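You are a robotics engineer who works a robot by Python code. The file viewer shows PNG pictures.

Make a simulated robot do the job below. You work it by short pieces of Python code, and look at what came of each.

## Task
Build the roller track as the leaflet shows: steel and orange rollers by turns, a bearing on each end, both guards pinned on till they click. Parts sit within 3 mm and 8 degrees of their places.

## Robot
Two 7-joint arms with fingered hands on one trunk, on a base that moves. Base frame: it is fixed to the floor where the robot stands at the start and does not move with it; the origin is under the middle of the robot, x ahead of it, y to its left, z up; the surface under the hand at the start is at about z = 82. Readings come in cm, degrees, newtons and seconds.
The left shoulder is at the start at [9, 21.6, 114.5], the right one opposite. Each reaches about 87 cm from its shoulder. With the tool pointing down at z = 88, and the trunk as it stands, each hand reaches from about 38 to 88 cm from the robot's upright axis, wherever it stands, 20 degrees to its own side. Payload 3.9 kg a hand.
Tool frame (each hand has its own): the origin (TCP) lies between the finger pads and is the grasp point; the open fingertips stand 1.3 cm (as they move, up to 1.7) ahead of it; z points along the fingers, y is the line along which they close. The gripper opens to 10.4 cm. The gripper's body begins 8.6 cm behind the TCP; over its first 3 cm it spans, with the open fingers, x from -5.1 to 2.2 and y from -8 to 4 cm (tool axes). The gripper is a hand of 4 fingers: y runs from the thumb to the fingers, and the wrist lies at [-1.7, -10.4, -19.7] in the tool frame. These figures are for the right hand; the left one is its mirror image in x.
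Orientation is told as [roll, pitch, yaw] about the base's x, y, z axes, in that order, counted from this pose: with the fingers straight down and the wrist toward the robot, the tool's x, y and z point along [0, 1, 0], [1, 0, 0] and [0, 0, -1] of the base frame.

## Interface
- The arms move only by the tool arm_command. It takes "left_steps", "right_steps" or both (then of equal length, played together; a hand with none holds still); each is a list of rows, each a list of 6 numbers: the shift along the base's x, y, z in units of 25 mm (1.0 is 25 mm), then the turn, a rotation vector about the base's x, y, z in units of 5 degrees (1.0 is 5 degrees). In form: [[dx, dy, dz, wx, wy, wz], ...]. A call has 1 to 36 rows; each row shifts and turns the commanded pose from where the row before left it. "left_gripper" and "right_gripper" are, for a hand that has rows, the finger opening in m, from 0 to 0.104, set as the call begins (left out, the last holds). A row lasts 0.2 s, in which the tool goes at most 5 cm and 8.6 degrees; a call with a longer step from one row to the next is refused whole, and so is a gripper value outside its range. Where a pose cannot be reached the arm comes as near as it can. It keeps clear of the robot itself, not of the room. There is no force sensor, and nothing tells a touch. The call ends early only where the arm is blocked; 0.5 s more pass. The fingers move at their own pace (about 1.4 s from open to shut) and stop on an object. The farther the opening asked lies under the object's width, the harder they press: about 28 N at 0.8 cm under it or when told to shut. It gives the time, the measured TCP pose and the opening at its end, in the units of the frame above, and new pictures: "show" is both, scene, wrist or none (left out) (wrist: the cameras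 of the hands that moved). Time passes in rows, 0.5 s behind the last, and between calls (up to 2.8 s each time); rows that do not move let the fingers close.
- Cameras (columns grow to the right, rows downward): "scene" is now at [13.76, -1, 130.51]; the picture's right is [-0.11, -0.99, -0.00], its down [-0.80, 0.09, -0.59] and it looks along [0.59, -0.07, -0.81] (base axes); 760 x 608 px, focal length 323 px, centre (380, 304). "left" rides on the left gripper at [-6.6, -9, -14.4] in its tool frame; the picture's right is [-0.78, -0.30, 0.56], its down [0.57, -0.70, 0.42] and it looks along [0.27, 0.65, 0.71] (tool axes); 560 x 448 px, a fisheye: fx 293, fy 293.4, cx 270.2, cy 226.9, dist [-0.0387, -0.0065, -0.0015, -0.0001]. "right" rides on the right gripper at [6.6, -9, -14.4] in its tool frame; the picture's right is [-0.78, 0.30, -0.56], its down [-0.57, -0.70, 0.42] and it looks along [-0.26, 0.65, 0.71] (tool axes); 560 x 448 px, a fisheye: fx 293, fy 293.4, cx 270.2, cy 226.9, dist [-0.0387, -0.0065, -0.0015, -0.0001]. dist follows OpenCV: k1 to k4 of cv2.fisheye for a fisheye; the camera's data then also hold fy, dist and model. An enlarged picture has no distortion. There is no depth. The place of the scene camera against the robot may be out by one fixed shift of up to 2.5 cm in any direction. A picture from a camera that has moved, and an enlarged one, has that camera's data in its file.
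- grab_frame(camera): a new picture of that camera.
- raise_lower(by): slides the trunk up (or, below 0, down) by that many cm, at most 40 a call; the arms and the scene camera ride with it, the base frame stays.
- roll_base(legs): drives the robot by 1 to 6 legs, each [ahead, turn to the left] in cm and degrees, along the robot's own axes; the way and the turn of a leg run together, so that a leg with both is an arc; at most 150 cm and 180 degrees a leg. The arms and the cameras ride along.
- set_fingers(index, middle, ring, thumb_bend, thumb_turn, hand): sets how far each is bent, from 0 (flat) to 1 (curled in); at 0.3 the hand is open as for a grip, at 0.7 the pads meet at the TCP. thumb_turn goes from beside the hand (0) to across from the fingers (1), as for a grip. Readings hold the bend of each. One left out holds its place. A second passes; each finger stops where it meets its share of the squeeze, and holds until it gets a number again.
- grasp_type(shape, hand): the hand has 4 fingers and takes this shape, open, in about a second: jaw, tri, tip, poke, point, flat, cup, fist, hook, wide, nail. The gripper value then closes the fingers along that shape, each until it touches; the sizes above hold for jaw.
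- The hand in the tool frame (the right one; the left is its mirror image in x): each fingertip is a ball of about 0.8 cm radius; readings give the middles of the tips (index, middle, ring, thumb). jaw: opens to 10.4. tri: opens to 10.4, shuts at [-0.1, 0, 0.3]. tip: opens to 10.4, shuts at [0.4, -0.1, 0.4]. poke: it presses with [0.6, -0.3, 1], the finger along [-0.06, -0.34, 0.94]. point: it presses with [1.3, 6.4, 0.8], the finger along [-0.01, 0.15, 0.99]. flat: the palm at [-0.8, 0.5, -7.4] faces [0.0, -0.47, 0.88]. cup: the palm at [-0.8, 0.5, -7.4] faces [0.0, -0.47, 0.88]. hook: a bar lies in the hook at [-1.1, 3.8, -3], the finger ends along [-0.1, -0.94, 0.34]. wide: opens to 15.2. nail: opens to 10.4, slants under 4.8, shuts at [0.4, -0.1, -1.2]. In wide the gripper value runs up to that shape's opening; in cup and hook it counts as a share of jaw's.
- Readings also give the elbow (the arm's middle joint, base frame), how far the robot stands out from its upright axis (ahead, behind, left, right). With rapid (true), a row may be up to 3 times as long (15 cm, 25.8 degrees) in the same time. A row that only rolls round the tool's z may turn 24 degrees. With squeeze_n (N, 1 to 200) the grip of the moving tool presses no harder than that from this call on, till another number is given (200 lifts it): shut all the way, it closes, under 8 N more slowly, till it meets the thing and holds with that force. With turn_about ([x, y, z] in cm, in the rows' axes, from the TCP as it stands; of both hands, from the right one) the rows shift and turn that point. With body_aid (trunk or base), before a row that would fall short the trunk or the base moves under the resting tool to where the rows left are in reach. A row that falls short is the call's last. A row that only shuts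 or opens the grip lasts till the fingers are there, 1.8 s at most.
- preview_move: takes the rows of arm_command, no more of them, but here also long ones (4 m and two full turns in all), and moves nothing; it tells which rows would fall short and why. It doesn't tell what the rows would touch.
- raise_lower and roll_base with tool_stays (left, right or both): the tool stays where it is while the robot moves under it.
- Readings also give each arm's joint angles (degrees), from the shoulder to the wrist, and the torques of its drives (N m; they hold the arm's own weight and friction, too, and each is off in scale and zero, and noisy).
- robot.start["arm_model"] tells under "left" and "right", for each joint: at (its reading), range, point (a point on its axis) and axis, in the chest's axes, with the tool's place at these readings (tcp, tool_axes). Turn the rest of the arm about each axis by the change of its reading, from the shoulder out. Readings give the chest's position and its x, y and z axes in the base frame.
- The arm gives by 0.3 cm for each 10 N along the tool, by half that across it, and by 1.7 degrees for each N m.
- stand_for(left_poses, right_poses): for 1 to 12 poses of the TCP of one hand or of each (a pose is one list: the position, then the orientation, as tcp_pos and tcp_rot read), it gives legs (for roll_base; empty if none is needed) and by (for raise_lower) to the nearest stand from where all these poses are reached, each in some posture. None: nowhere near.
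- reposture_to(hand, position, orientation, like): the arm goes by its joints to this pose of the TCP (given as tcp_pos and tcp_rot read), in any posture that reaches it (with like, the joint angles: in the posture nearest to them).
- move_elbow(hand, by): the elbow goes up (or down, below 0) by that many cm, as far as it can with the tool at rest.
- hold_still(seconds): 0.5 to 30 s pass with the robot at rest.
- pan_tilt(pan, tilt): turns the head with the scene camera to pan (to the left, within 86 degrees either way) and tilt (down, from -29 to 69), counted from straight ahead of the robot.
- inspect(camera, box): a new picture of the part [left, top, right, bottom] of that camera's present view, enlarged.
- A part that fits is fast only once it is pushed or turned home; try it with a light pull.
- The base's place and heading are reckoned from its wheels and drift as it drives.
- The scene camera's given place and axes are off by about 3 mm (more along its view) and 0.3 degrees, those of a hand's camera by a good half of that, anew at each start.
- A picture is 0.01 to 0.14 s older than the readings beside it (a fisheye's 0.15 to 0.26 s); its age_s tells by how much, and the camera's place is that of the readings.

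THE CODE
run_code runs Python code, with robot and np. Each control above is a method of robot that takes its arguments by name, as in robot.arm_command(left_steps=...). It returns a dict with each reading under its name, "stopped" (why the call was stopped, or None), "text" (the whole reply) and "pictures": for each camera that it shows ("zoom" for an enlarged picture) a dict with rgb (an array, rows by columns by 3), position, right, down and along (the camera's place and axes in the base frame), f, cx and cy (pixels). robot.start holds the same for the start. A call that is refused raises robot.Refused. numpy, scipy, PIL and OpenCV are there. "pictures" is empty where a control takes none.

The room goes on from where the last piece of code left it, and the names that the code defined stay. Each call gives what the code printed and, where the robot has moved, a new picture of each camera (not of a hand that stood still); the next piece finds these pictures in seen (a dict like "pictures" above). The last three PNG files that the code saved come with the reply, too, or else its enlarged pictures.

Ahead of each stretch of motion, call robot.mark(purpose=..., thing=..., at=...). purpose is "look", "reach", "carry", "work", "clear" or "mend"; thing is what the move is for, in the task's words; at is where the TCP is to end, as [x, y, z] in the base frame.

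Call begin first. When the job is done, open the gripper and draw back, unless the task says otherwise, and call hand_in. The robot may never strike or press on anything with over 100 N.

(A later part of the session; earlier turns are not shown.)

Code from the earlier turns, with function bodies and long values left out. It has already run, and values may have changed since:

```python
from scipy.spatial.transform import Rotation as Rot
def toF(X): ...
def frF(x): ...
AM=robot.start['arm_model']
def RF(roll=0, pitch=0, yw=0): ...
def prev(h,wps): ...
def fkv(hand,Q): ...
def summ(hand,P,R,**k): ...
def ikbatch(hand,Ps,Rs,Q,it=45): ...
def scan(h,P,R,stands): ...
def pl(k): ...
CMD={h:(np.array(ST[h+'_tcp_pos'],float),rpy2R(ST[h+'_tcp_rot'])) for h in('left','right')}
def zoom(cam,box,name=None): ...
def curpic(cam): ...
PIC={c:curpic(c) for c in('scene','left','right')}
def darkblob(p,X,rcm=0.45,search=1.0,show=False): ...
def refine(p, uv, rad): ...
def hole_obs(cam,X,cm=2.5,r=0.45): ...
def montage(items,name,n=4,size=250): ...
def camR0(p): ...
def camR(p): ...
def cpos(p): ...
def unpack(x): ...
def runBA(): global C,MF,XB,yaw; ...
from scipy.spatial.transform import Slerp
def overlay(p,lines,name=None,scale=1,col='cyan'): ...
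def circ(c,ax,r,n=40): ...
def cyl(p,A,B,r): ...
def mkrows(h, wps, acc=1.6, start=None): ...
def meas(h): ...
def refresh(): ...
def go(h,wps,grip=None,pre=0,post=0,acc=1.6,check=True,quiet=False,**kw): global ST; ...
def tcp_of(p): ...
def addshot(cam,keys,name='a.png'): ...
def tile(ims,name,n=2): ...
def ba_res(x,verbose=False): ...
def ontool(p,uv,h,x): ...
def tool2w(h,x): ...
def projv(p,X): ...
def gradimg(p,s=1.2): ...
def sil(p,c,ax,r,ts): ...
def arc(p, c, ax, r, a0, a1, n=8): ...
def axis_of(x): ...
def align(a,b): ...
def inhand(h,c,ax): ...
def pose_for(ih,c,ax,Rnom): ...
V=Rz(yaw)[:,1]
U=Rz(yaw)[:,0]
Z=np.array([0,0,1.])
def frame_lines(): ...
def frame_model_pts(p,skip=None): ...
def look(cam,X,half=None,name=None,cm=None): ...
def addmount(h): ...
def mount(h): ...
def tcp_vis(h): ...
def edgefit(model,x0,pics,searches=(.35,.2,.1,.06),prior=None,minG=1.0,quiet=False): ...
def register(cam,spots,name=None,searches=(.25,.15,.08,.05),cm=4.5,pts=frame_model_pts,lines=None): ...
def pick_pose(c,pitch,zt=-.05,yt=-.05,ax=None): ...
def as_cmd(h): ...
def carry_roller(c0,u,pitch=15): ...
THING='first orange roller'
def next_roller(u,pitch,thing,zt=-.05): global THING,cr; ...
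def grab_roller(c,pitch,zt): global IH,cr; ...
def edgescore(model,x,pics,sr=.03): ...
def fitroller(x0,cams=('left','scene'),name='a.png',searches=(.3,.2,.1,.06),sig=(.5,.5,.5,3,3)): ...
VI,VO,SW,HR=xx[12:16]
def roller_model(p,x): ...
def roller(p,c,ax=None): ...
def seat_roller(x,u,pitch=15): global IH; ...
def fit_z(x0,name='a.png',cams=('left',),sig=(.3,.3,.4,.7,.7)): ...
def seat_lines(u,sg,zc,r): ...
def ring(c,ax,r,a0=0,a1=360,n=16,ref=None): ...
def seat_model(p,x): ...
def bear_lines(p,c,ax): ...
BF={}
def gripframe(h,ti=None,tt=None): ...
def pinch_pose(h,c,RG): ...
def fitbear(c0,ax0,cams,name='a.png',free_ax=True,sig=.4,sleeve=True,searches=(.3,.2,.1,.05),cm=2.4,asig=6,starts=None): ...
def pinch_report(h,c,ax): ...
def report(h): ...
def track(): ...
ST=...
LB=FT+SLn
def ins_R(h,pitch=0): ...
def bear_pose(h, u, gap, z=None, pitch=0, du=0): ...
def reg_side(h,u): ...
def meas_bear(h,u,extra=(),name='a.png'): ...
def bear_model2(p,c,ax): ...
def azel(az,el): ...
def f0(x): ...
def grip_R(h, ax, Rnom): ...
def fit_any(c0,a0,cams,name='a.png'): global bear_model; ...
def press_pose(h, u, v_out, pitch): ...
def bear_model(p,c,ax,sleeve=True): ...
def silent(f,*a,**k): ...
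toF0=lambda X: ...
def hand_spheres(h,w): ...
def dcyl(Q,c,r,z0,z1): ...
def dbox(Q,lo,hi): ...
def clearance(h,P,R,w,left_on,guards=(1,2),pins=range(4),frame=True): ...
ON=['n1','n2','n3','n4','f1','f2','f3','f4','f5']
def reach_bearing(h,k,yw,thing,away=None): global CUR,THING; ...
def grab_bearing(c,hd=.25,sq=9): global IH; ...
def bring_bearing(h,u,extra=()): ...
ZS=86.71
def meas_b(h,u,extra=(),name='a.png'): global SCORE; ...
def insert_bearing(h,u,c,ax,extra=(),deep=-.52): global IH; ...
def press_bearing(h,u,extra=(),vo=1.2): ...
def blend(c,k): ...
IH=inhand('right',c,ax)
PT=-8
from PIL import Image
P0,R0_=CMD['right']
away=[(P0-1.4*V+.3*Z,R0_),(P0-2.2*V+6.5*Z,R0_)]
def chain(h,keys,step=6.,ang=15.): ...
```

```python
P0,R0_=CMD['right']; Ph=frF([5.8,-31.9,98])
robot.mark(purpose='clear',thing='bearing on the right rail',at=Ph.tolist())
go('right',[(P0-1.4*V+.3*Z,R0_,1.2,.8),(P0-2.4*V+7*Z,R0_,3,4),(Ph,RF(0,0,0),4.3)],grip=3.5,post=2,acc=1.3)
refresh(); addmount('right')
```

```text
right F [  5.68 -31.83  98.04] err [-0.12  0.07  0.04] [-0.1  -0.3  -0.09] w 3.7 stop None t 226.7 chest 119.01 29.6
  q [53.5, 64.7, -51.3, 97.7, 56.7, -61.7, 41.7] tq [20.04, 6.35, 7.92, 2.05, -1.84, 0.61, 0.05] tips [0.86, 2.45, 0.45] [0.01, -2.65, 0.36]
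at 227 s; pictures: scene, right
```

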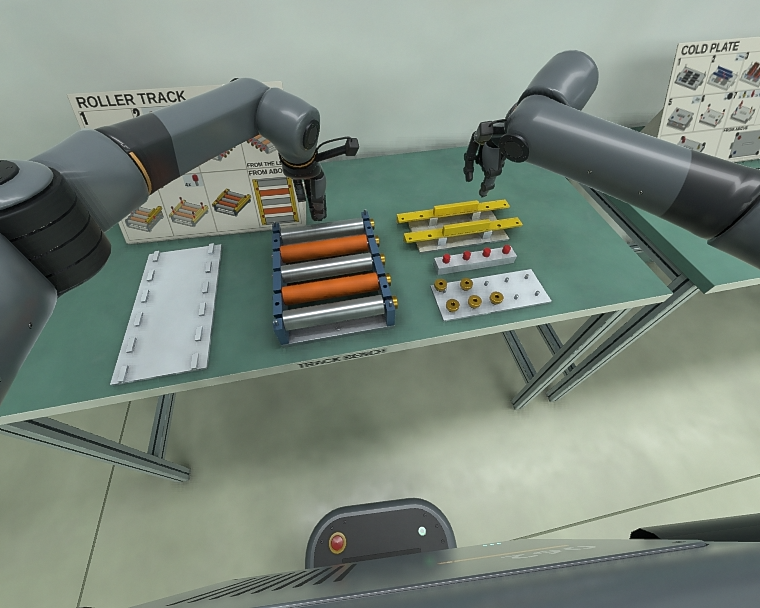

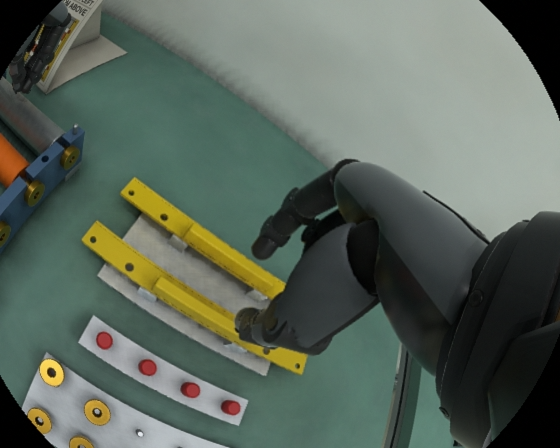

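```python
silent(register,'scene',[(-9,-10,88.3),(0,-10,88.3),(9,-10,88.3),(-9,10,88.3),(5,10,88.3)])
print(PIC['scene']['_d'])
for k in ON:
    c,ax=fitbear(frF(BF[k]),-Z,['scene'],free_ax=False,sig=.3,name='x.png'); print(k,BF[k])
look('scene',frF([-10,-27,84]),cm=10,name='a.png')
look('scene',frF([0,-11,86.7]),cm=15,name='b.png')
h='left'; P0,R0_=CMD[h]
for k,yw,u in(('n1',-125,11.2),('n2',-115,5.6),('n3',-120,0),('f1',-110,-5.6),('f2',-110,-11.2)):
    Pg,Rg=pinch_pose(h,frF(BF[k])-.25*Z,RF(45,0,yw))
    Ri=ins_R(h,-8); Pi=frF([u,13.4,86.7])
    keys=[(P0+5*Z,R0_),(Pg+9*Z,Rg),(Pg,Rg),(Pg+9*Z,Rg),(Pi+6*Z+1.5*V,Ri),(Pi,Ri)]
    r=prev(h,chain(h,keys,10,20)); print(k,r['text'][:300].split('\n')[0])
```

```text
[ 0.04  0.05 -0.03  0.03  0.01  0.03]
score [58, 58, 58, 58, 58, 58, 58] face [-12.34 -22.76  84.39] axis [0.0, -0.0, -1.0]
n1 [-12.26 -22.78  84.35]
score [57, 57, 57, 57, 57, 57, 57] face [-12.34 -27.34  84.39] axis [0.0, -0.0, -1.0]
n2 [-12.25 -27.39  84.35]
score [58, 58, 58, 58, 58, 58, 58] face [-12.35 -31.93  84.4 ] axis [0.0, -0.0, -1.0]
n3 [-12.29 -32.01  84.35]
score [56, 56, 56, 56, 56, 56, 56] face [ -6.87 -22.06  84.37] axis [0.0, -0.0, -1.0]
f1 [ -6.81 -22.06  84.35]
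score [58, 58, 58, 58, 58, 58, 58] face [ -7.74 -27.35  84.37] axis [0.0, -0.0, -1.0]
f2 [ -7.66 -27.38  84.35]
n1 every row is in reach
n2 every row is in reach
n3 every row is in reach
f1 every row is in reach
f2 every row is in reach
at 227 s; pictures: scene, x.png, a.png, b.png
```

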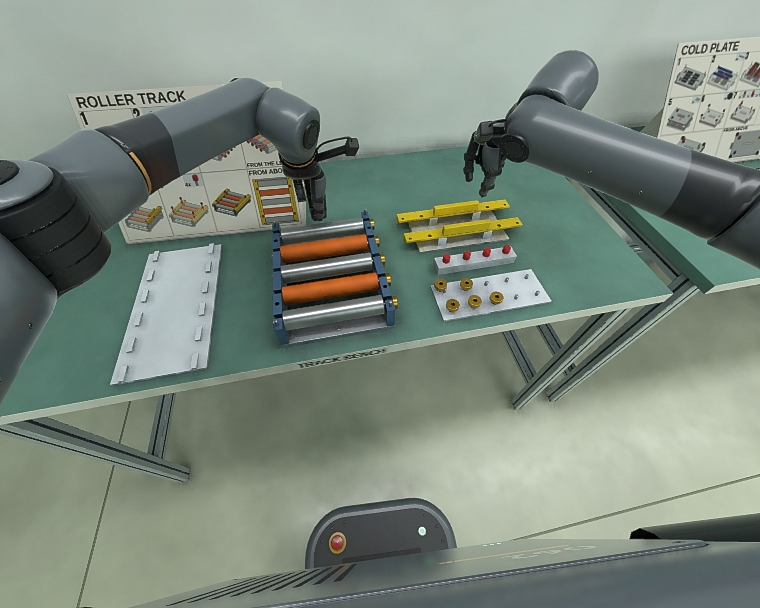

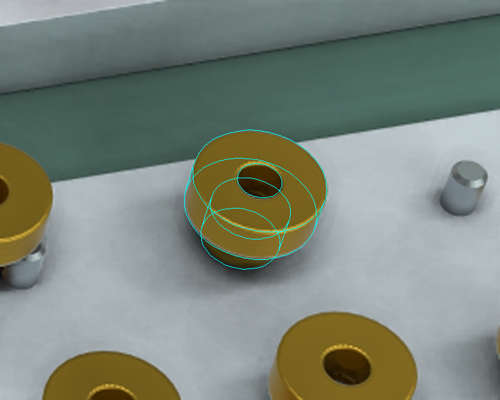

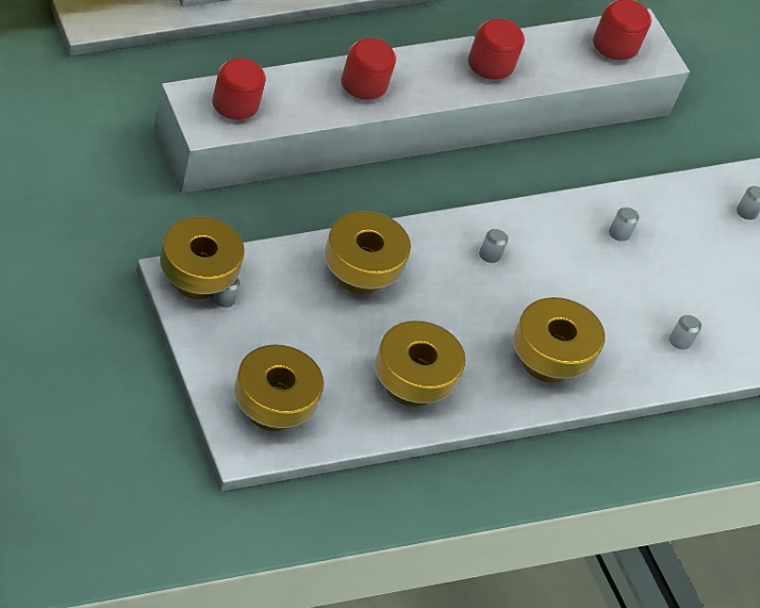

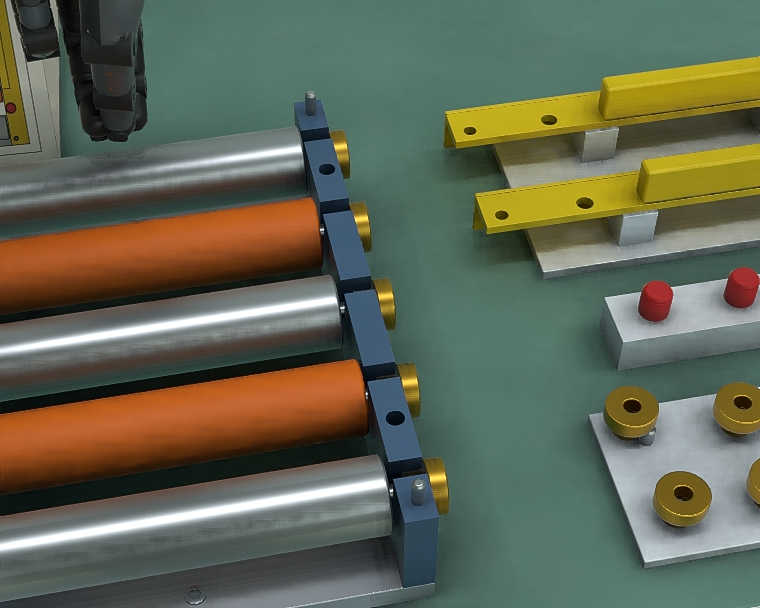

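```python
h='left'; P0,R0_=CMD[h]
Pg,Rg=pinch_pose(h,frF(BF['n1'])-.25*Z,RF(45,0,-120))
away=[(P0+4.5*Z-2*U,R0_,2.5,3)]
rows,pts=mkrows(h,away+[(Pg+8*Z,Rg,4.3,3.5),(Pg+1.7*Z,Rg,2.2)],1.3)
print(len(rows),[clearance(h,P,R,3.55,ON)[:2] for P,R in pts])
for yw in(-110,-115,-120,-125,-130):
    print(yw,clearance(h,*pinch_pose(h,frF(BF['n1'])-.2*Z,RF(45,0,yw)),3.55,['n2','n3','f1','f2']))
```

```text
22 [(1.27, 'frame'), (3.09, 'frame'), (4.54, 'frame'), (5.01, 'frame'), (4.97, 'frame'), (4.9, 'frame'), (4.53, 'frame'), (4.19, 'frame'), (3.86, 'frame'), (3.57, 'frame'), (3.3, 'frame'), (3.07, 'frame'), (3.17, 'frame'), (3.83, 'frame'), (4.91, 'frame'), (6.16, 'frame'), (7.19, 'frame'), (6.56, 'n1'), (5.24, 'n1'), (3.45, 'n1'), (1.66, 'n1'), (1.04, 'n1')]
-110 (0.2, 'n2', 1)
-115 (0.39, 'table', 18)
-120 (0.39, 'table', 18)
-125 (0.39, 'table', 18)
-130 (0.39, 'table', 18)
at 227 s; pictures: none, as the robot has not moved
```

```python
robot.mark(purpose='reach',thing='bearing for the left rail',at=Pg.tolist())
ST=robot.grasp_type(shape='tip',hand='left')
c=reach_bearing('left','n1',-120,'bearing for the left rail',away=away)
```

```text
left F [-12.23 -22.94  86.42] err [-0.04 -0.16  0.06] [-0.34  0.09  0.16] w 3.58 stop None t 232.7 chest 119.73 29.6
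  q [78.5, 31.0, -91.9, 94.9, -158.8, 13.3, -165.0] tq [11.74, 2.7, 7.82, -0.47, 0.27, -0.45, 0.11] tips [-0.86, 2.41, 0.35] [-0.07, -2.58, 0.32]
score [62, 62, 62, 62, 61, 61, 61] face [-12.4  -22.87  84.33] axis [0.0, 0.0, -1.0]
vs known [-0.15 -0.09 -0.02]
at 233 s; pictures: scene, left, a.png
```

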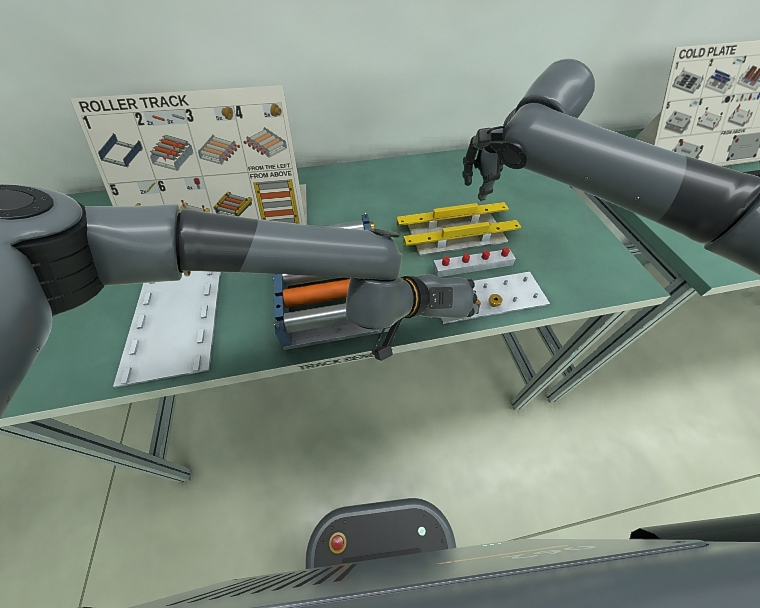

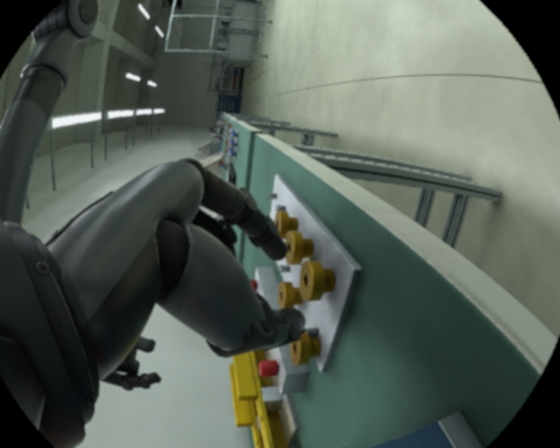

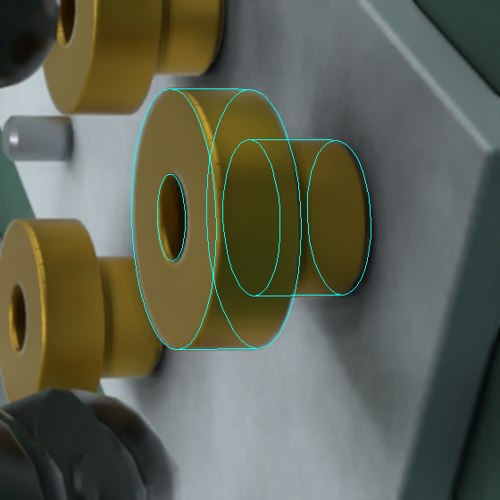

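```python
print(AM['left']['range'])
c,ax=grab_bearing(blend(c,'n1'),hd=.23)
```

```text
[[-66.0, 170.0], [-23.0, 147.0], [-147.0, 147.0], [2.0, 144.0], [-164.0, 164.0], [-115.0, 115.0], [-172.0, 172.0]]
left F [-12.32 -22.89  84.73] err [-0.02 -0.05  0.06] [-0.34  0.09  0.16] w 2.12 stop None t 236.1 chest 119.73 28.9
  q [75.6, 29.9, -91.5, 93.3, -161.1, 12.8, -165.5] tq [11.64, 3.96, 7.85, -0.18, 0.12, -0.31, 0.04] tips [-0.79, 1.59, 0.39] [0.18, -1.82, 0.3]
score [53, 53, 53, 53, 53, 53, 53] face [-12.36 -22.93  84.42] axis [0.012, -0.01, -1.0]
depth of tips 0.28 0.17 mid off (F) [ 0.    0.09 -0.3 ] axis in tool [-0.67 -0.18  0.72] face in tool [-0.21  0.06  0.17]
at 236 s; pictures: scene, left, a.png
```

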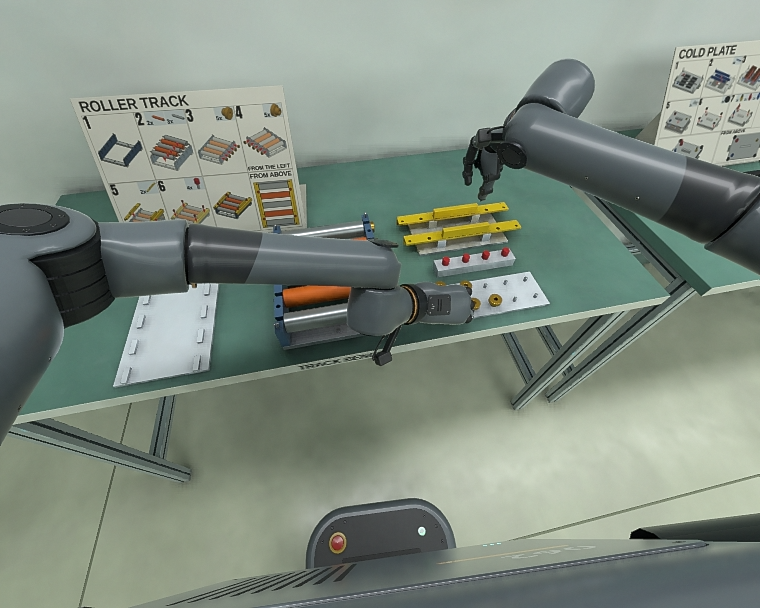

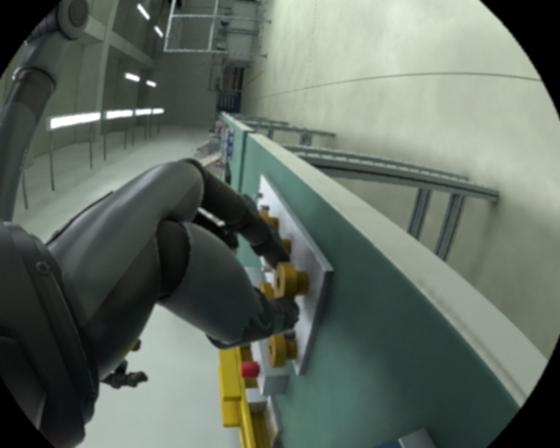

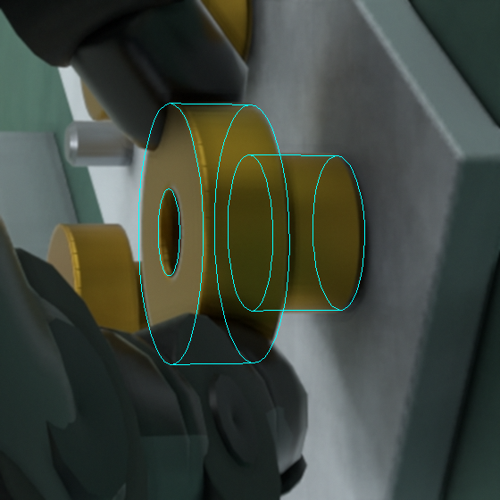

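```python
def bring_bearing(h,u,extra=()):
    s=1 if h=='right' else -1; P0,R0_=CMD[h]
    wps=[(P0+1.8*Z,R0_,.7,.6),(P0+8.5*Z,R0_,3,4),(*bear_pose(h,u,2.4,93.2,pitch=PT),3.9,3.2),(*bear_pose(h,u+.02,.95,pitch=PT),1.8)]
    rows,pts=mkrows(h,wps,1.0)
    def bc(P,R):
        c=P+R@IH[0]; a=R@IH[1]; Q=np.array([toF(c+t*a) for t in(.4,1.3)]); r=np.array([1.36,.92])
        return min((dbox(Q,[-14,-11.6,82],[14,10.7,88.5])-r).min(),min((dcyl(Q,[a_,b_,0],.3,88,89.5)-r).min() for a_ in(-13,13) for b_ in(-10,10)))
    cl=[clearance(h,P,R,2.4,ON)[0] for P,R in pts]; b=[bc(P,R) for P,R in pts]
    print(len(rows),'hand',np.round(cl,1),'bearing',np.round(b,1))
    assert min(b[:-2])>.5
    robot.mark(purpose='carry',thing=THING,at=bear_pose(h,u,-.5,pitch=PT)[0].tolist())
    go(h,wps,acc=1.0,post=2)
    c,ax=meas_b(h,u,extra); return c,ax
c,ax=bring_bearing('left',11.2)
```

```text
30 hand [1.  1.2 1.6 2.7 4.8 6.8 7.5 6.  4.5 3.  2.1 1.9 1.9 1.8 1.8 1.9 1.9 2.  2.2 2.3 2.5 2.8 3.  3.5 3.8 3.3 2.4 1.8 1.4 1.3] bearing [10.  10.  10.  10.  10.  10.   9.   7.2  5.6  4.1  2.9  2.5  2.6  2.7  2.8  2.9  3.   3.1  3.1  3.2  3.2  3.2  3.3  3.7  3.7  3.2  2.1  1.   0.7
  0.5]
left F [11.25 13.73 86.81] err [0.14 0.04 0.13] [ 0.3  -0.08  0.22] w 2.1 stop None t 242.6 chest 119.75 28.9
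  q [87.6, 56.6, -125.1, 69.1, -117.7, -13.7, -67.5] tq [13.47, 5.54, 6.01, -6.09, 0.48, -0.57, 0.01] tips [-0.79, 1.59, 0.39] [-0.05, -1.8, 0.38]
score [81, 81, 81, 81, 81, 81, 81, 81, 81, 56, 47, 47, 43] face [11.45 13.61 86.6 ] axis [0.01, -0.999, -0.03]
SLEEVE END du 0.26 dz -0.16 gap 1.12 inhand (array([-0.04,  0.31,  0.16]), array([-0.65, -0.17,  0.74])) reg [-0.08  0.2  -0.11 -0.02  0.04  0.03]
at 243 s; pictures: scene, left, a.png
```

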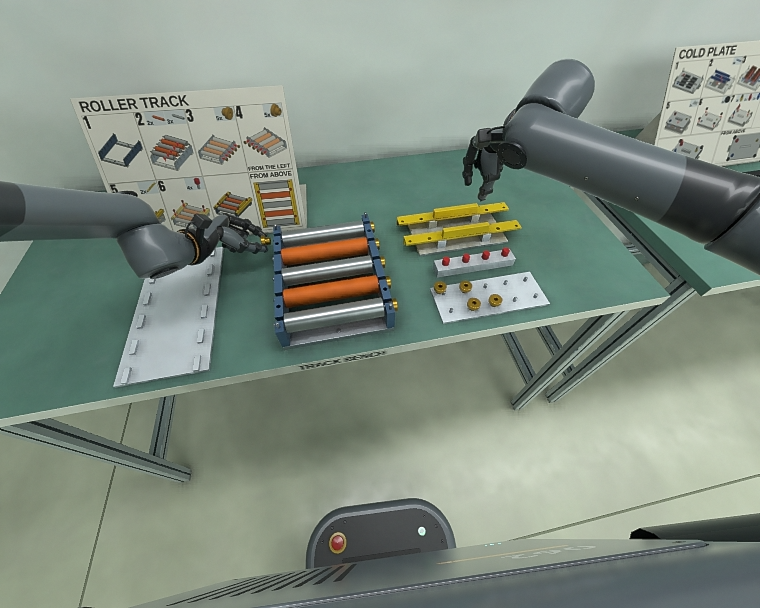

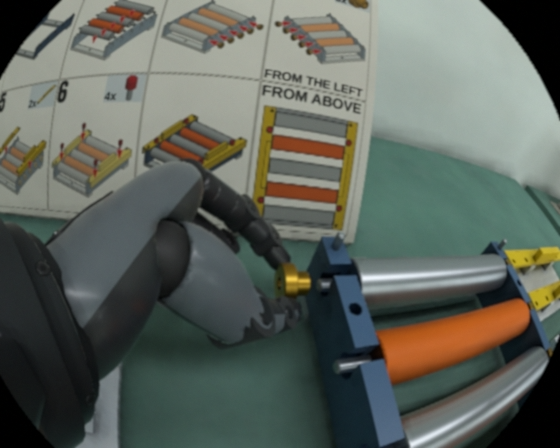

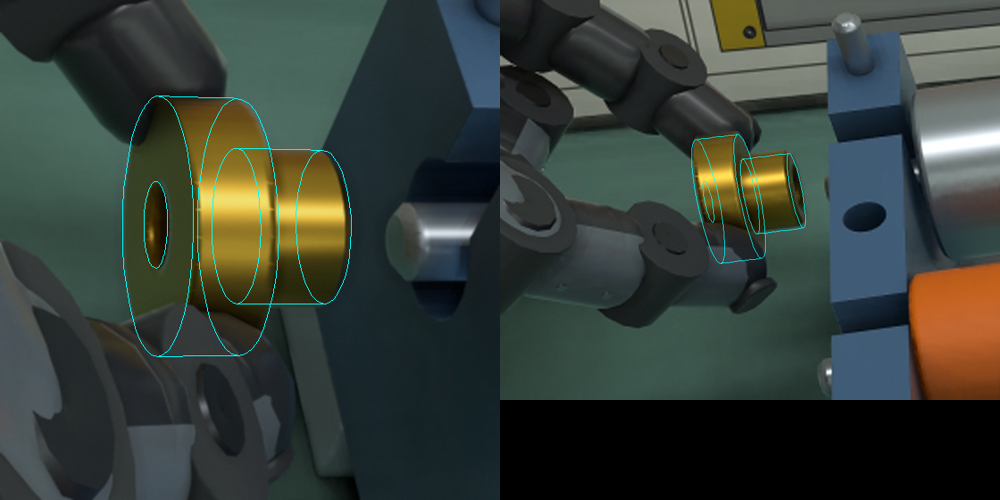

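```python
def seat_view(h,u,name='b.png',vend=11.15):
    s=-1 if h=='right' else 1
    ims=[]
    for cam in (h,'scene'):
        p=look(cam,frF([u,s*11.2,86.9]),cm=2.2)
        t=np.linspace(0,2*np.pi,40)
        L=[([frF([u+r*np.cos(a),s*v,ZS+r*np.sin(a)]) for a in t],col) for r,v,col in((.8,VO,'cyan'),(.4,vend,'red'))]
        L+=[([frF([u-3,s*VO,88.3]),frF([u+2.8,s*VO,88.3])],'yellow')]
        ims.append((lambda i:i.resize((560,560*i.height//i.width)))(overlay(p,L)))
    tile(ims,name,2)
seat_view('left',11.2)
```

```text
at 243 s; pictures: b.png
```

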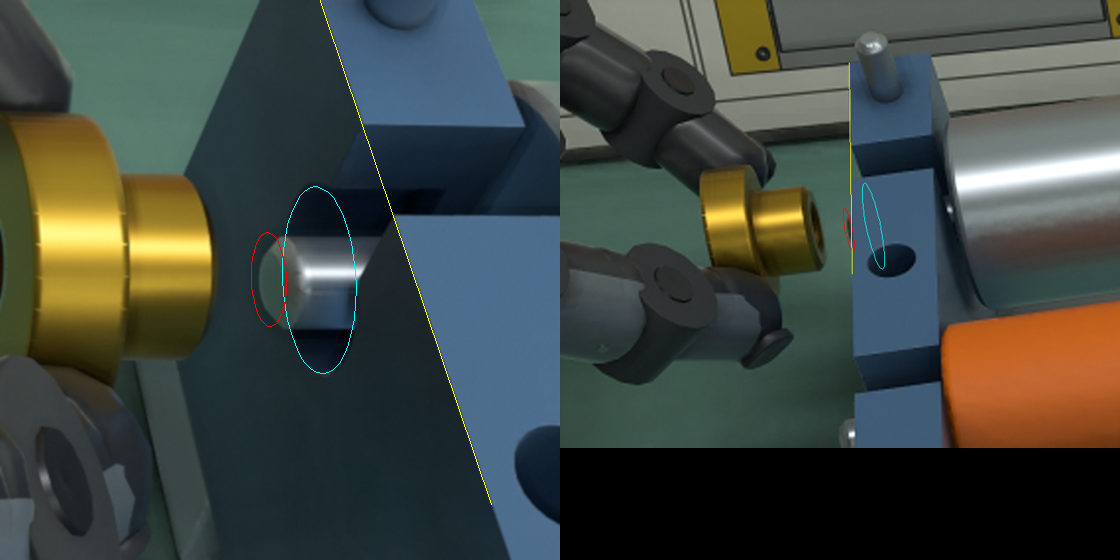

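```python
c,ax,ok=insert_bearing('left',11.2,c,ax,deep=-.5); print(ok)
```

```text
clear (2.85, 'table', 59)
left F [11.05 12.34 86.87] err [0.19 0.26 0.08] [0.55 0.27 0.39] w 2.1 stop None t 244.3 chest 119.75 28.9
  q [87.2, 56.2, -124.0, 69.6, -117.1, -13.7, -67.6] tq [13.8, 4.62, 6.19, -6.26, 0.52, -0.87, 0.07] tips [-0.79, 1.59, 0.39] [-0.05, -1.8, 0.38]
score [63, 61, 60, 60, 60, 60, 60, 60, 60, 60, 59, 50, 49] face [11.19 12.1  86.87] axis [-0.009, -0.996, -0.089]
SLEEVE END du -0.03 dz -0.00 gap -0.38 inhand (array([-0.08,  0.33, -0.02]), array([-0.58, -0.18,  0.79])) reg [ 0.08  0.22 -0.09 -0.    0.03  0.04]
True
at 244 s; pictures: scene, left, a.png
```

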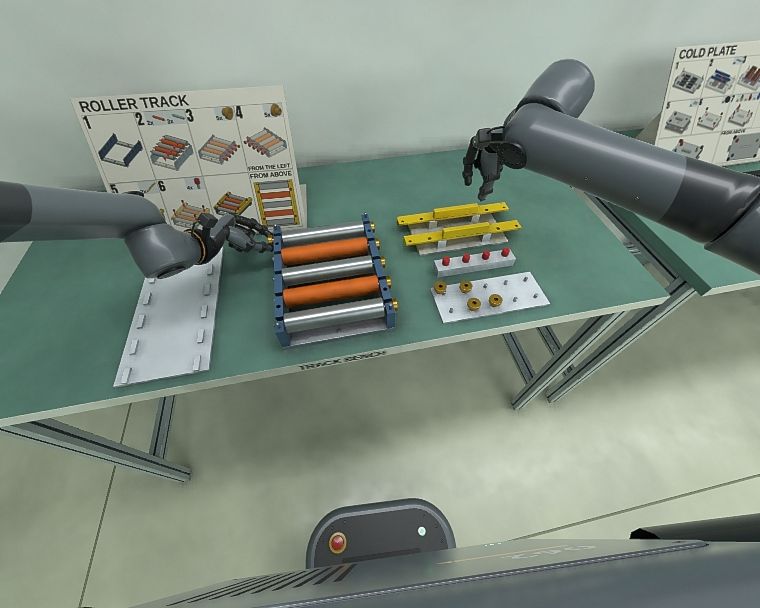

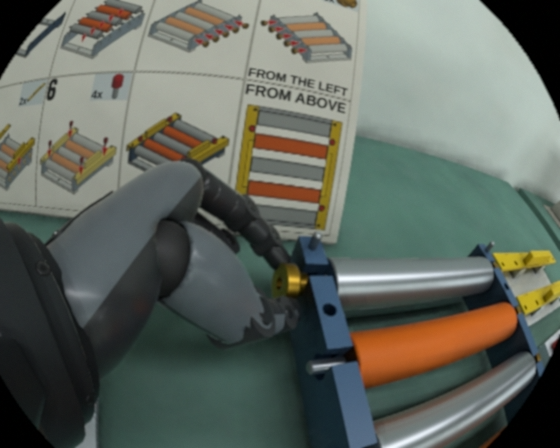

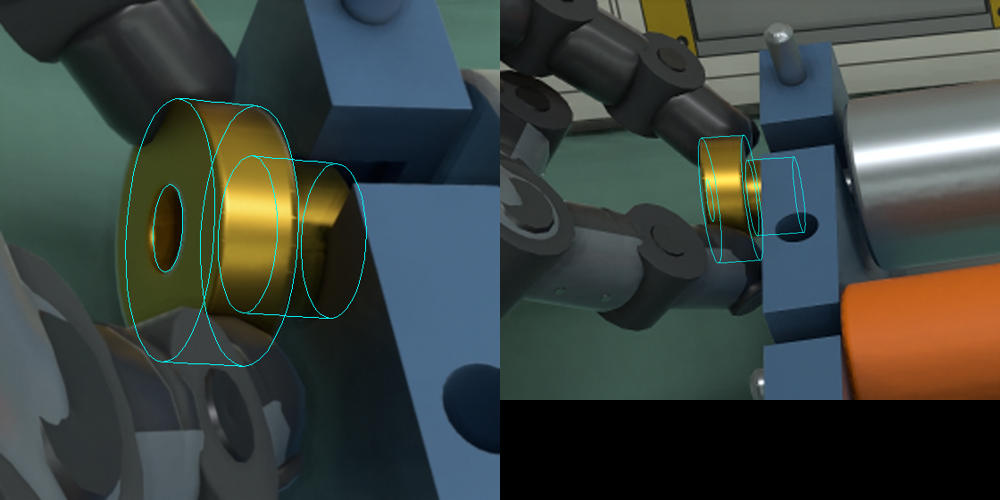

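```python
def press_bearing(h,u,extra=(),vo=1.2,du=.05):
    s=1 if h=='right' else -1; P0,R0_=CMD[h]
    robot.mark(purpose='work',thing=THING,at=press_pose(h,u+du,vo,PT)[0].tolist())
    go(h,[(P0-s*.9*V,R0_,.9,.4),(*press_pose(h,u+du,2.9,PT),.9)],grip=3.1,pre=3,quiet=True)
    go(h,[(*press_pose(h,u+du,vo,PT),.4)],grip=.3,pre=4,post=1,acc=.45,squeeze_n=25)
    refresh(); silent(reg_side,h,u)
    return fitbear(frF([u,-11.55*s,86.7]),s*V,[h,'scene'],name='b.png',sleeve=False)
r=press_bearing('left',11.2,vo=1.1,du=-.18)
```

```text
left F [10.97 12.66 86.63] err [-0.    0.37 -0.09] [0.07 0.35 0.16] w 0.4 stop None t 250.5 chest 119.69 28.9
  q [87.7, 56.3, -123.6, 70.4, -117.0, -10.9, -69.0] tq [13.92, 1.91, 6.63, -4.2, 0.45, -1.09, 0.04] tips [-0.7, 0.84, 0.3] [0.04, -1.16, 0.33]
score [56, 56, 55, 55, 54, 54, 52] face [11.2  11.51 86.64] axis [-0.015, -1.0, 0.002]
at 250 s; pictures: scene, left, b.png
```

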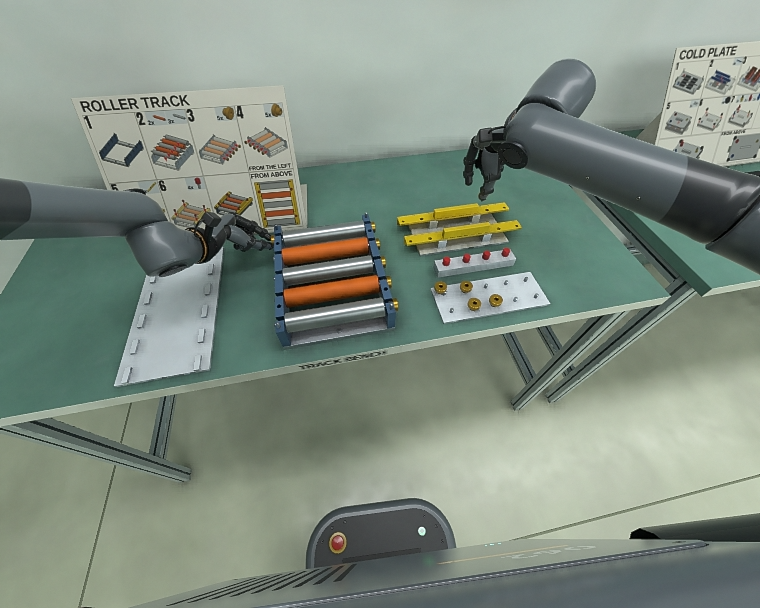

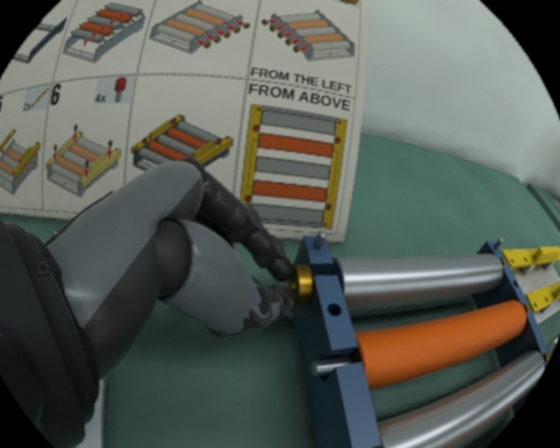

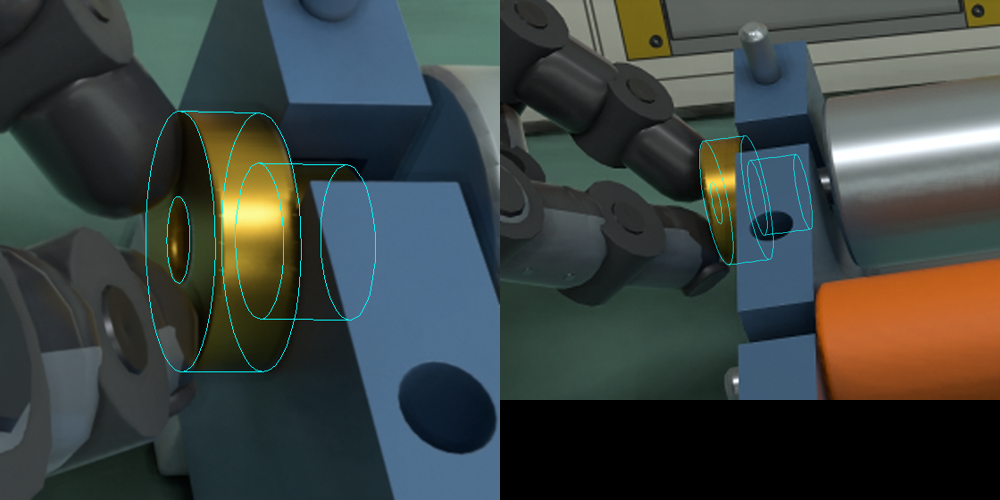

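```python
def reach_bearing(h,k,yw,thing,away=None):
    global THING,CUR
    s=1 if h=='right' else -1; RG=RF(-45*s,0,yw); CUR=(h,k,RG)
    Pg,Rg=pinch_pose(h,frF(BF[k])-.25*Z,RG); P0,R0_=CMD[h]; THING=thing
    if away is None: away=[(P0-s*1.5*V+.3*Z,R0_,1.2,.8),(P0-s*2.2*V+7*Z,R0_,3,3.5)]
    wps=away+[(Pg+8.3*Z,Rg,4.3,3.5),(Pg+1.7*Z,Rg,2.2)]
    rows,pts=mkrows(h,wps,1.3); cl=[clearance(h,P,R,3.55,ON)[0] for P,R in pts]; print(len(rows),np.round(cl,1)); assert min(cl[3:])>.6
    print('grasp clearance',clearance(h,Pg,Rg,3.55,[o for o in ON if o!=k]))
    robot.mark(purpose='reach',thing=thing,at=Pg.tolist())
    go(h,wps,grip=3.55,post=2,acc=1.3)
    refresh(); addmount(h); as_cmd(h); c,ax=fitbear(frF(BF[k]),-Z,[h],free_ax=False,sig=.2)
    print('vs known',toF(c)-BF[k]); return c
for yw in(-110,-115,-120,-125):
    print(yw,clearance('left',*pinch_pose('left',frF(BF['n2'])-.2*Z,RF(45,0,yw)),3.55,['n3','f1','f2']))
c=reach_bearing('left','n2',-117,'bearing for the left rail')
```

```text
-110 (0.18, 'n3', 2)
-115 (0.38, 'n3', 1)
-120 (0.39, 'table', 18)
-125 (0.39, 'table', 18)
25 [0.5 1.3 1.7 3.2 3.9 3.4 3.  2.7 2.4 2.2 2.  1.8 1.7 1.7 1.7 2.4 4.3 6.1 6.5 6.7 6.6 5.3 3.4 1.6 1. ]
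grasp clearance (0.34, 'table', 18)
left F [-12.04 -27.2   86.52] err [0.15 0.18 0.16] [ 0.04 -0.06  0.16] w 3.65 stop None t 256.3 chest 119.82 28.9
  q [81.9, 22.0, -92.9, 88.5, -162.6, 17.8, -156.2] tq [11.27, 2.85, 8.02, -0.67, 0.03, -0.33, 0.07] tips [-0.9, 2.41, 0.41] [-0.02, -2.72, 0.32]
score [62, 62, 14, 13, 10, 10, 10] face [-12.66 -27.69  84.27] axis [0.0, -0.0, -1.0]
vs known [-0.41 -0.3  -0.08]
at 256 s; pictures: scene, left, a.png
```

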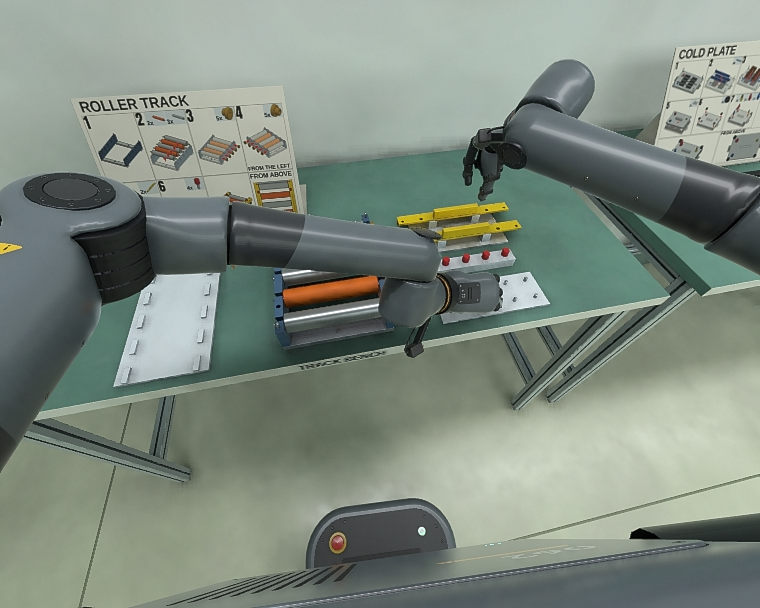

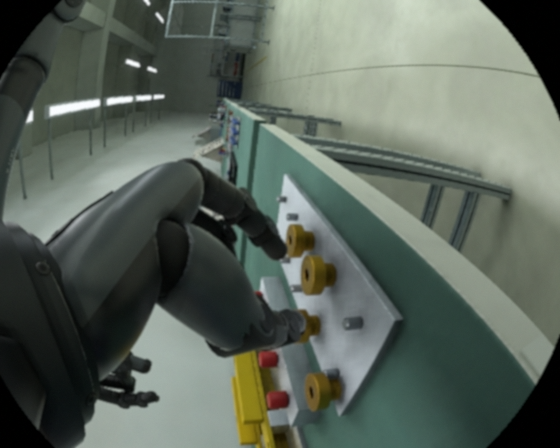

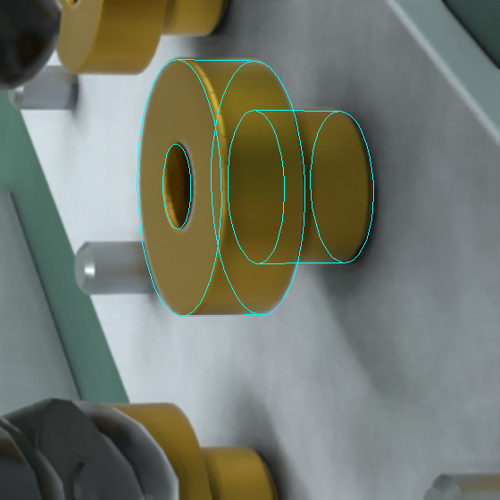

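```python
f=toF(c); c,ax=grab_bearing(frF([f[0]+.05,f[1]+.05,84.3]),hd=.23)
```

```text
left F [-12.41 -27.59  84.73] err [0.13 0.05 0.1 ] [ 0.04 -0.06  0.16] w 2.08 stop None t 259.3 chest 119.82 28.9
  q [79.0, 20.6, -92.4, 87.0, -165.0, 17.9, -156.5] tq [11.89, 3.02, 8.07, -0.42, 0.04, -0.3, 0.08] tips [-0.82, 1.65, 0.33] [0.04, -1.76, 0.2]
score [53, 53, 52, 52, 52, 52, 51] face [-12.53 -27.8   84.26] axis [0.027, 0.013, -1.0]
depth of tips 0.08 0.11 mid off (F) [-0.08  0.16 -0.19] axis in tool [-0.67 -0.2   0.72] face in tool [-0.22  0.08  0.33]
at 259 s; pictures: scene, left, a.png
```

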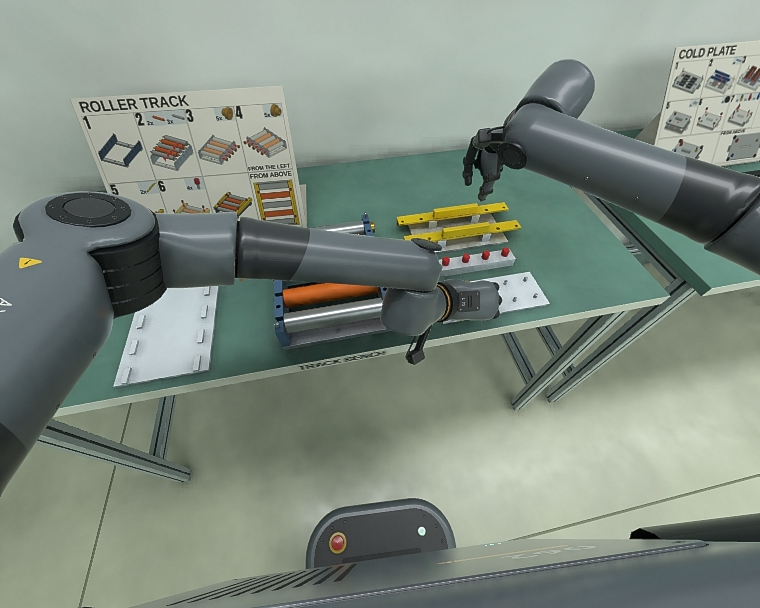

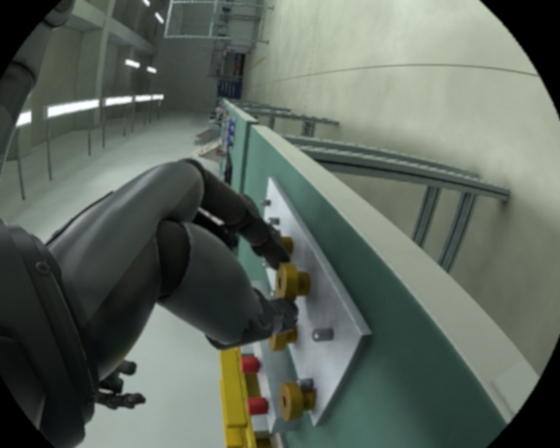

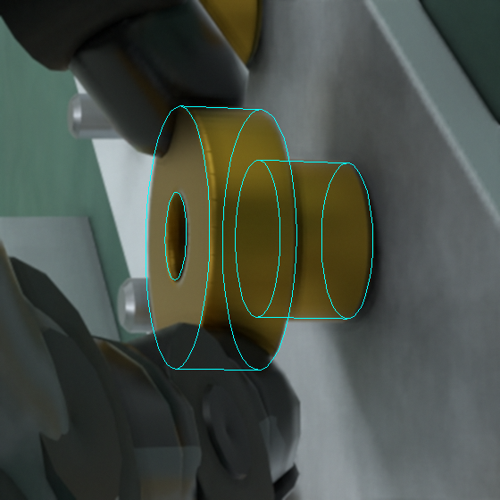

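```python
def deepen(d,c):
    global IH
    h=CUR[0]; P,R=CMD[h]
    go(h,[(P-d*Z,R,.2)],pre=1,squeeze_n=2,quiet=True)
    go(h,[],post=1,squeeze_n=9)
    refresh(); as_cmd(h); c,ax=fitbear(c,-Z,[h],asig=3); pinch_report(h,c,ax); IH=inhand(h,c,ax); return c,ax
c,ax=deepen(.15,c)
```

```text
left F [-12.4  -27.54  84.72] err [0.14 0.09 0.24] [ 0.04 -0.06  0.16] w 2.07 stop None t 260.9 chest 119.82 28.9
  q [78.7, 20.4, -92.3, 86.8, -165.0, 17.8, -156.9] tq [10.81, 2.32, 7.43, -0.05, 0.1, -0.32, 0.08] tips [-0.74, 1.6, 0.39] [0.09, -1.91, 0.27]
score [52, 52, 52, 51, 51, 51, 51] face [-12.57 -27.72  84.22] axis [0.014, 0.007, -1.0]
depth of tips 0.21 0.25 mid off (F) [-0.04  0.08 -0.3 ] axis in tool [-0.67 -0.19  0.71] face in tool [-0.18  0.04  0.2 ]
at 261 s; pictures: scene, a.png
```

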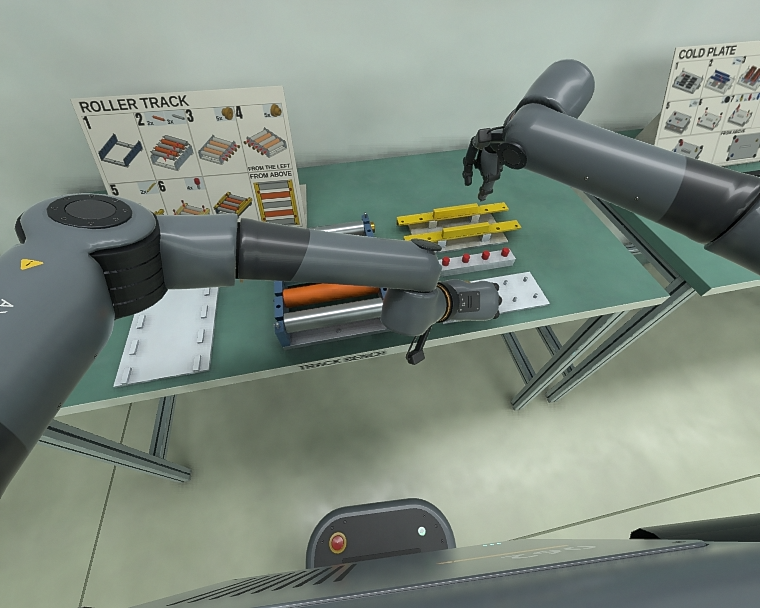

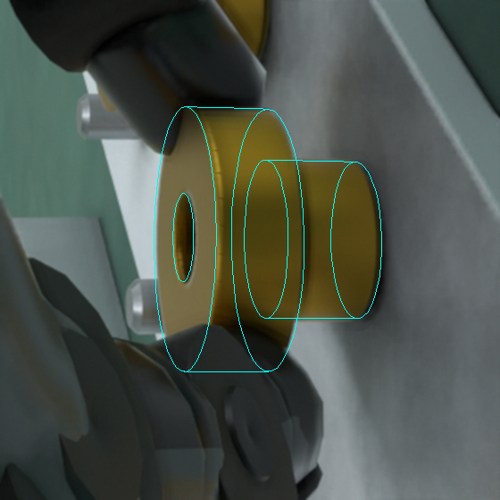

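```python
def bring_bearing(h,u,extra=(),du=-.18,dz=.1):
    s=1 if h=='right' else -1; P0,R0_=CMD[h]
    wps=[(P0+1.8*Z,R0_,.7,.6),(P0+8.5*Z,R0_,3,4),(*bear_pose(h,u,2.4,93.2,pitch=PT),3.9,3.2),(*bear_pose(h,u+du,.9,ZS+dz,pitch=PT),1.8)]
    rows,pts=mkrows(h,wps,1.0)
    def bc(P,R):
        c=P+R@IH[0]; a=R@IH[1]; Q=np.array([toF(c+t*a) for t in(.4,1.3)]); r=np.array([1.36,.92])
        return min((dbox(Q,[-14,-11.6,82],[14,10.7,88.5])-r).min(),min((dcyl(Q,[a_,b_,0],.3,88,89.5)-r).min() for a_ in(-13,13) for b_ in(-10,10)))
    cl=[clearance(h,P,R,2.4,ON)[0] for P,R in pts]; b=[bc(P,R) for P,R in pts]
    print(len(rows),'hand',min(cl[3:]),'bearing',np.round(min(b[:-3]),1))
    assert min(b[:-3])>.5 and min(cl[3:])>.8
    robot.mark(purpose='carry',thing=THING,at=bear_pose(h,u,-.5,pitch=PT)[0].tolist())
    go(h,wps,acc=1.0,post=2)
    c,ax=meas_b(h,u,extra); return c,ax
c,ax=bring_bearing('left',5.6)
```

```text
29 hand 1.2 bearing 2.2
left F [ 5.39 13.73 86.82] err [0.06 0.08 0.01] [ 0.19 -0.16  0.19] w 2.0 stop None t 267.2 chest 119.26 29.5
  q [44.1, 71.1, -70.8, 85.6, -75.8, 4.7, -144.0] tq [10.75, 8.53, 7.75, 0.3, 0.57, -0.89, 0.12] tips [-0.74, 1.6, 0.39] [0.09, -1.91, 0.27]
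score [76, 75, 75, 74, 74, 74, 74, 74, 74, 74, 74, 51, 46] face [ 5.5  13.49 86.83] axis [-0.021, -0.999, -0.044]
SLEEVE END du -0.14 dz 0.04 gap 1.00 inhand (array([-0.15,  0.14,  0.13]), array([-0.64, -0.21,  0.74])) reg [-0.05  0.17 -0.01 -0.04 -0.03 -0.1 ]
at 267 s; pictures: scene, left, a.png
```

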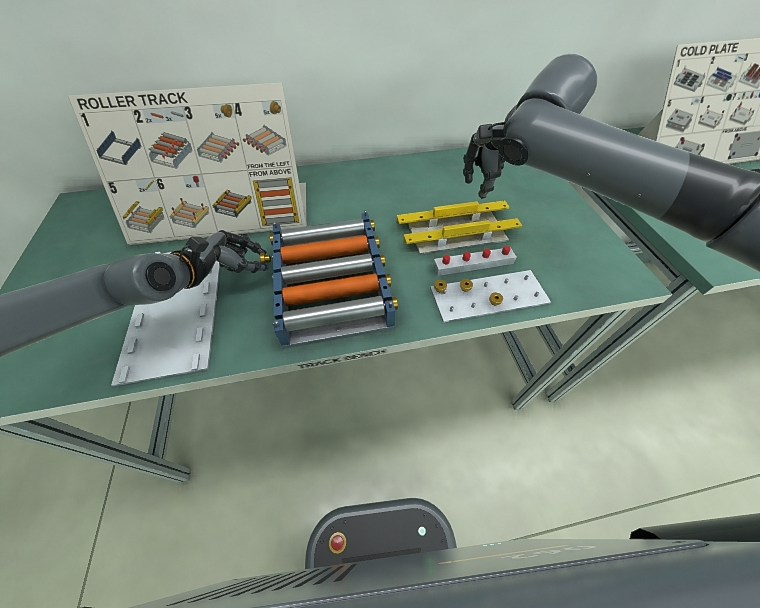

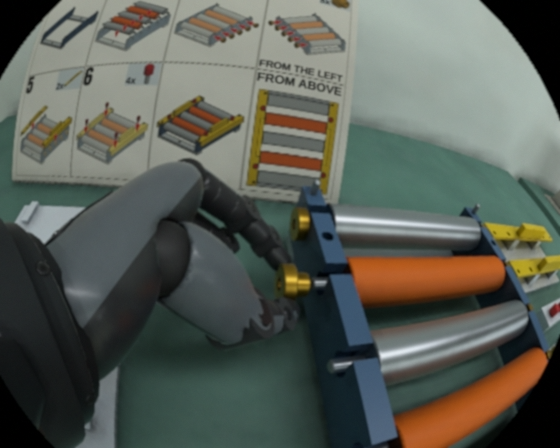

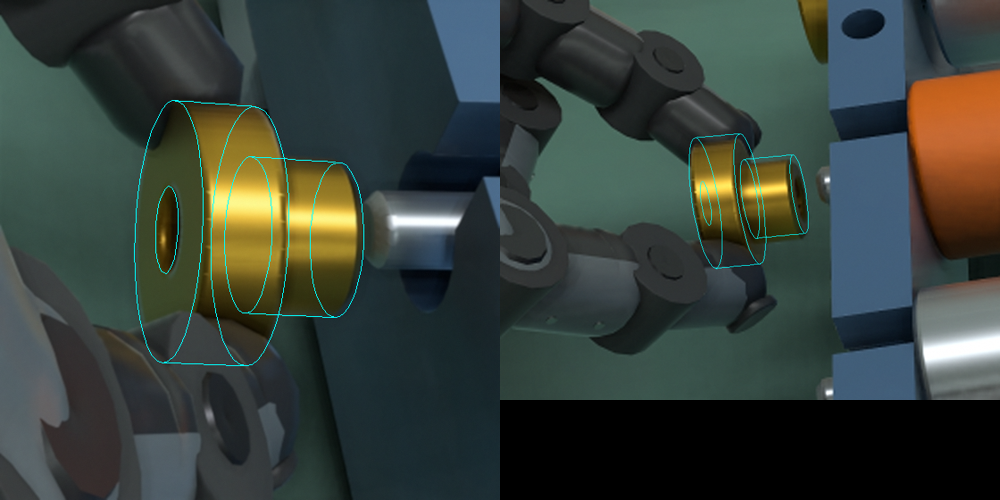

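```python
def insert_bearing(h,u,c,ax,extra=(),deep=-.52,g0=.85):
    global IH
    IH=inhand(h,c,ax)
    robot.mark(purpose='work',thing=THING,at=bear_pose(h,u,deep,pitch=PT)[0].tolist())
    go(h,[(*bear_pose(h,u,g0,ZS+.02,pitch=PT),.8,.06),(*bear_pose(h,u,deep,ZS+.01,pitch=PT),.35)],acc=.5,post=2)
    c,ax=meas_b(h,u,extra); s=-1 if h=='right' else 1; e=toF(c+LB*ax)
    ok=s*e[1]-VO<-.3 and abs(e[0]-u)<.12 and abs(e[2]-ZS)<.14
    return c,ax,ok
c,ax,ok=insert_bearing('left',5.6,c,ax,deep=-.52); print(ok)
```

```text
left F [ 5.5  12.29 86.73] err [0.08 0.16 0.03] [0.21 0.14 0.2 ] w 2.15 stop None t 269.7 chest 119.26 29.5
  q [48.7, 70.3, -77.1, 85.6, -76.1, 1.1, -138.5] tq [11.03, 6.89, 7.84, 0.81, 0.57, -0.87, 0.06] tips [-0.74, 1.6, 0.39] [0.0, -1.93, 0.18]
score [66, 66, 66, 66, 66, 66, 66, 66, 66, 65, 65, 52, 52] face [ 5.58 12.06 86.74] axis [0.033, -0.999, -0.023]
SLEEVE END du 0.04 dz -0.02 gap -0.43 inhand (array([-0.1 ,  0.14,  0.05]), array([-0.63, -0.18,  0.76])) reg [-0.01  0.16 -0.14 -0.01  0.05 -0.03]
True
at 270 s; pictures: scene, left, a.png
```

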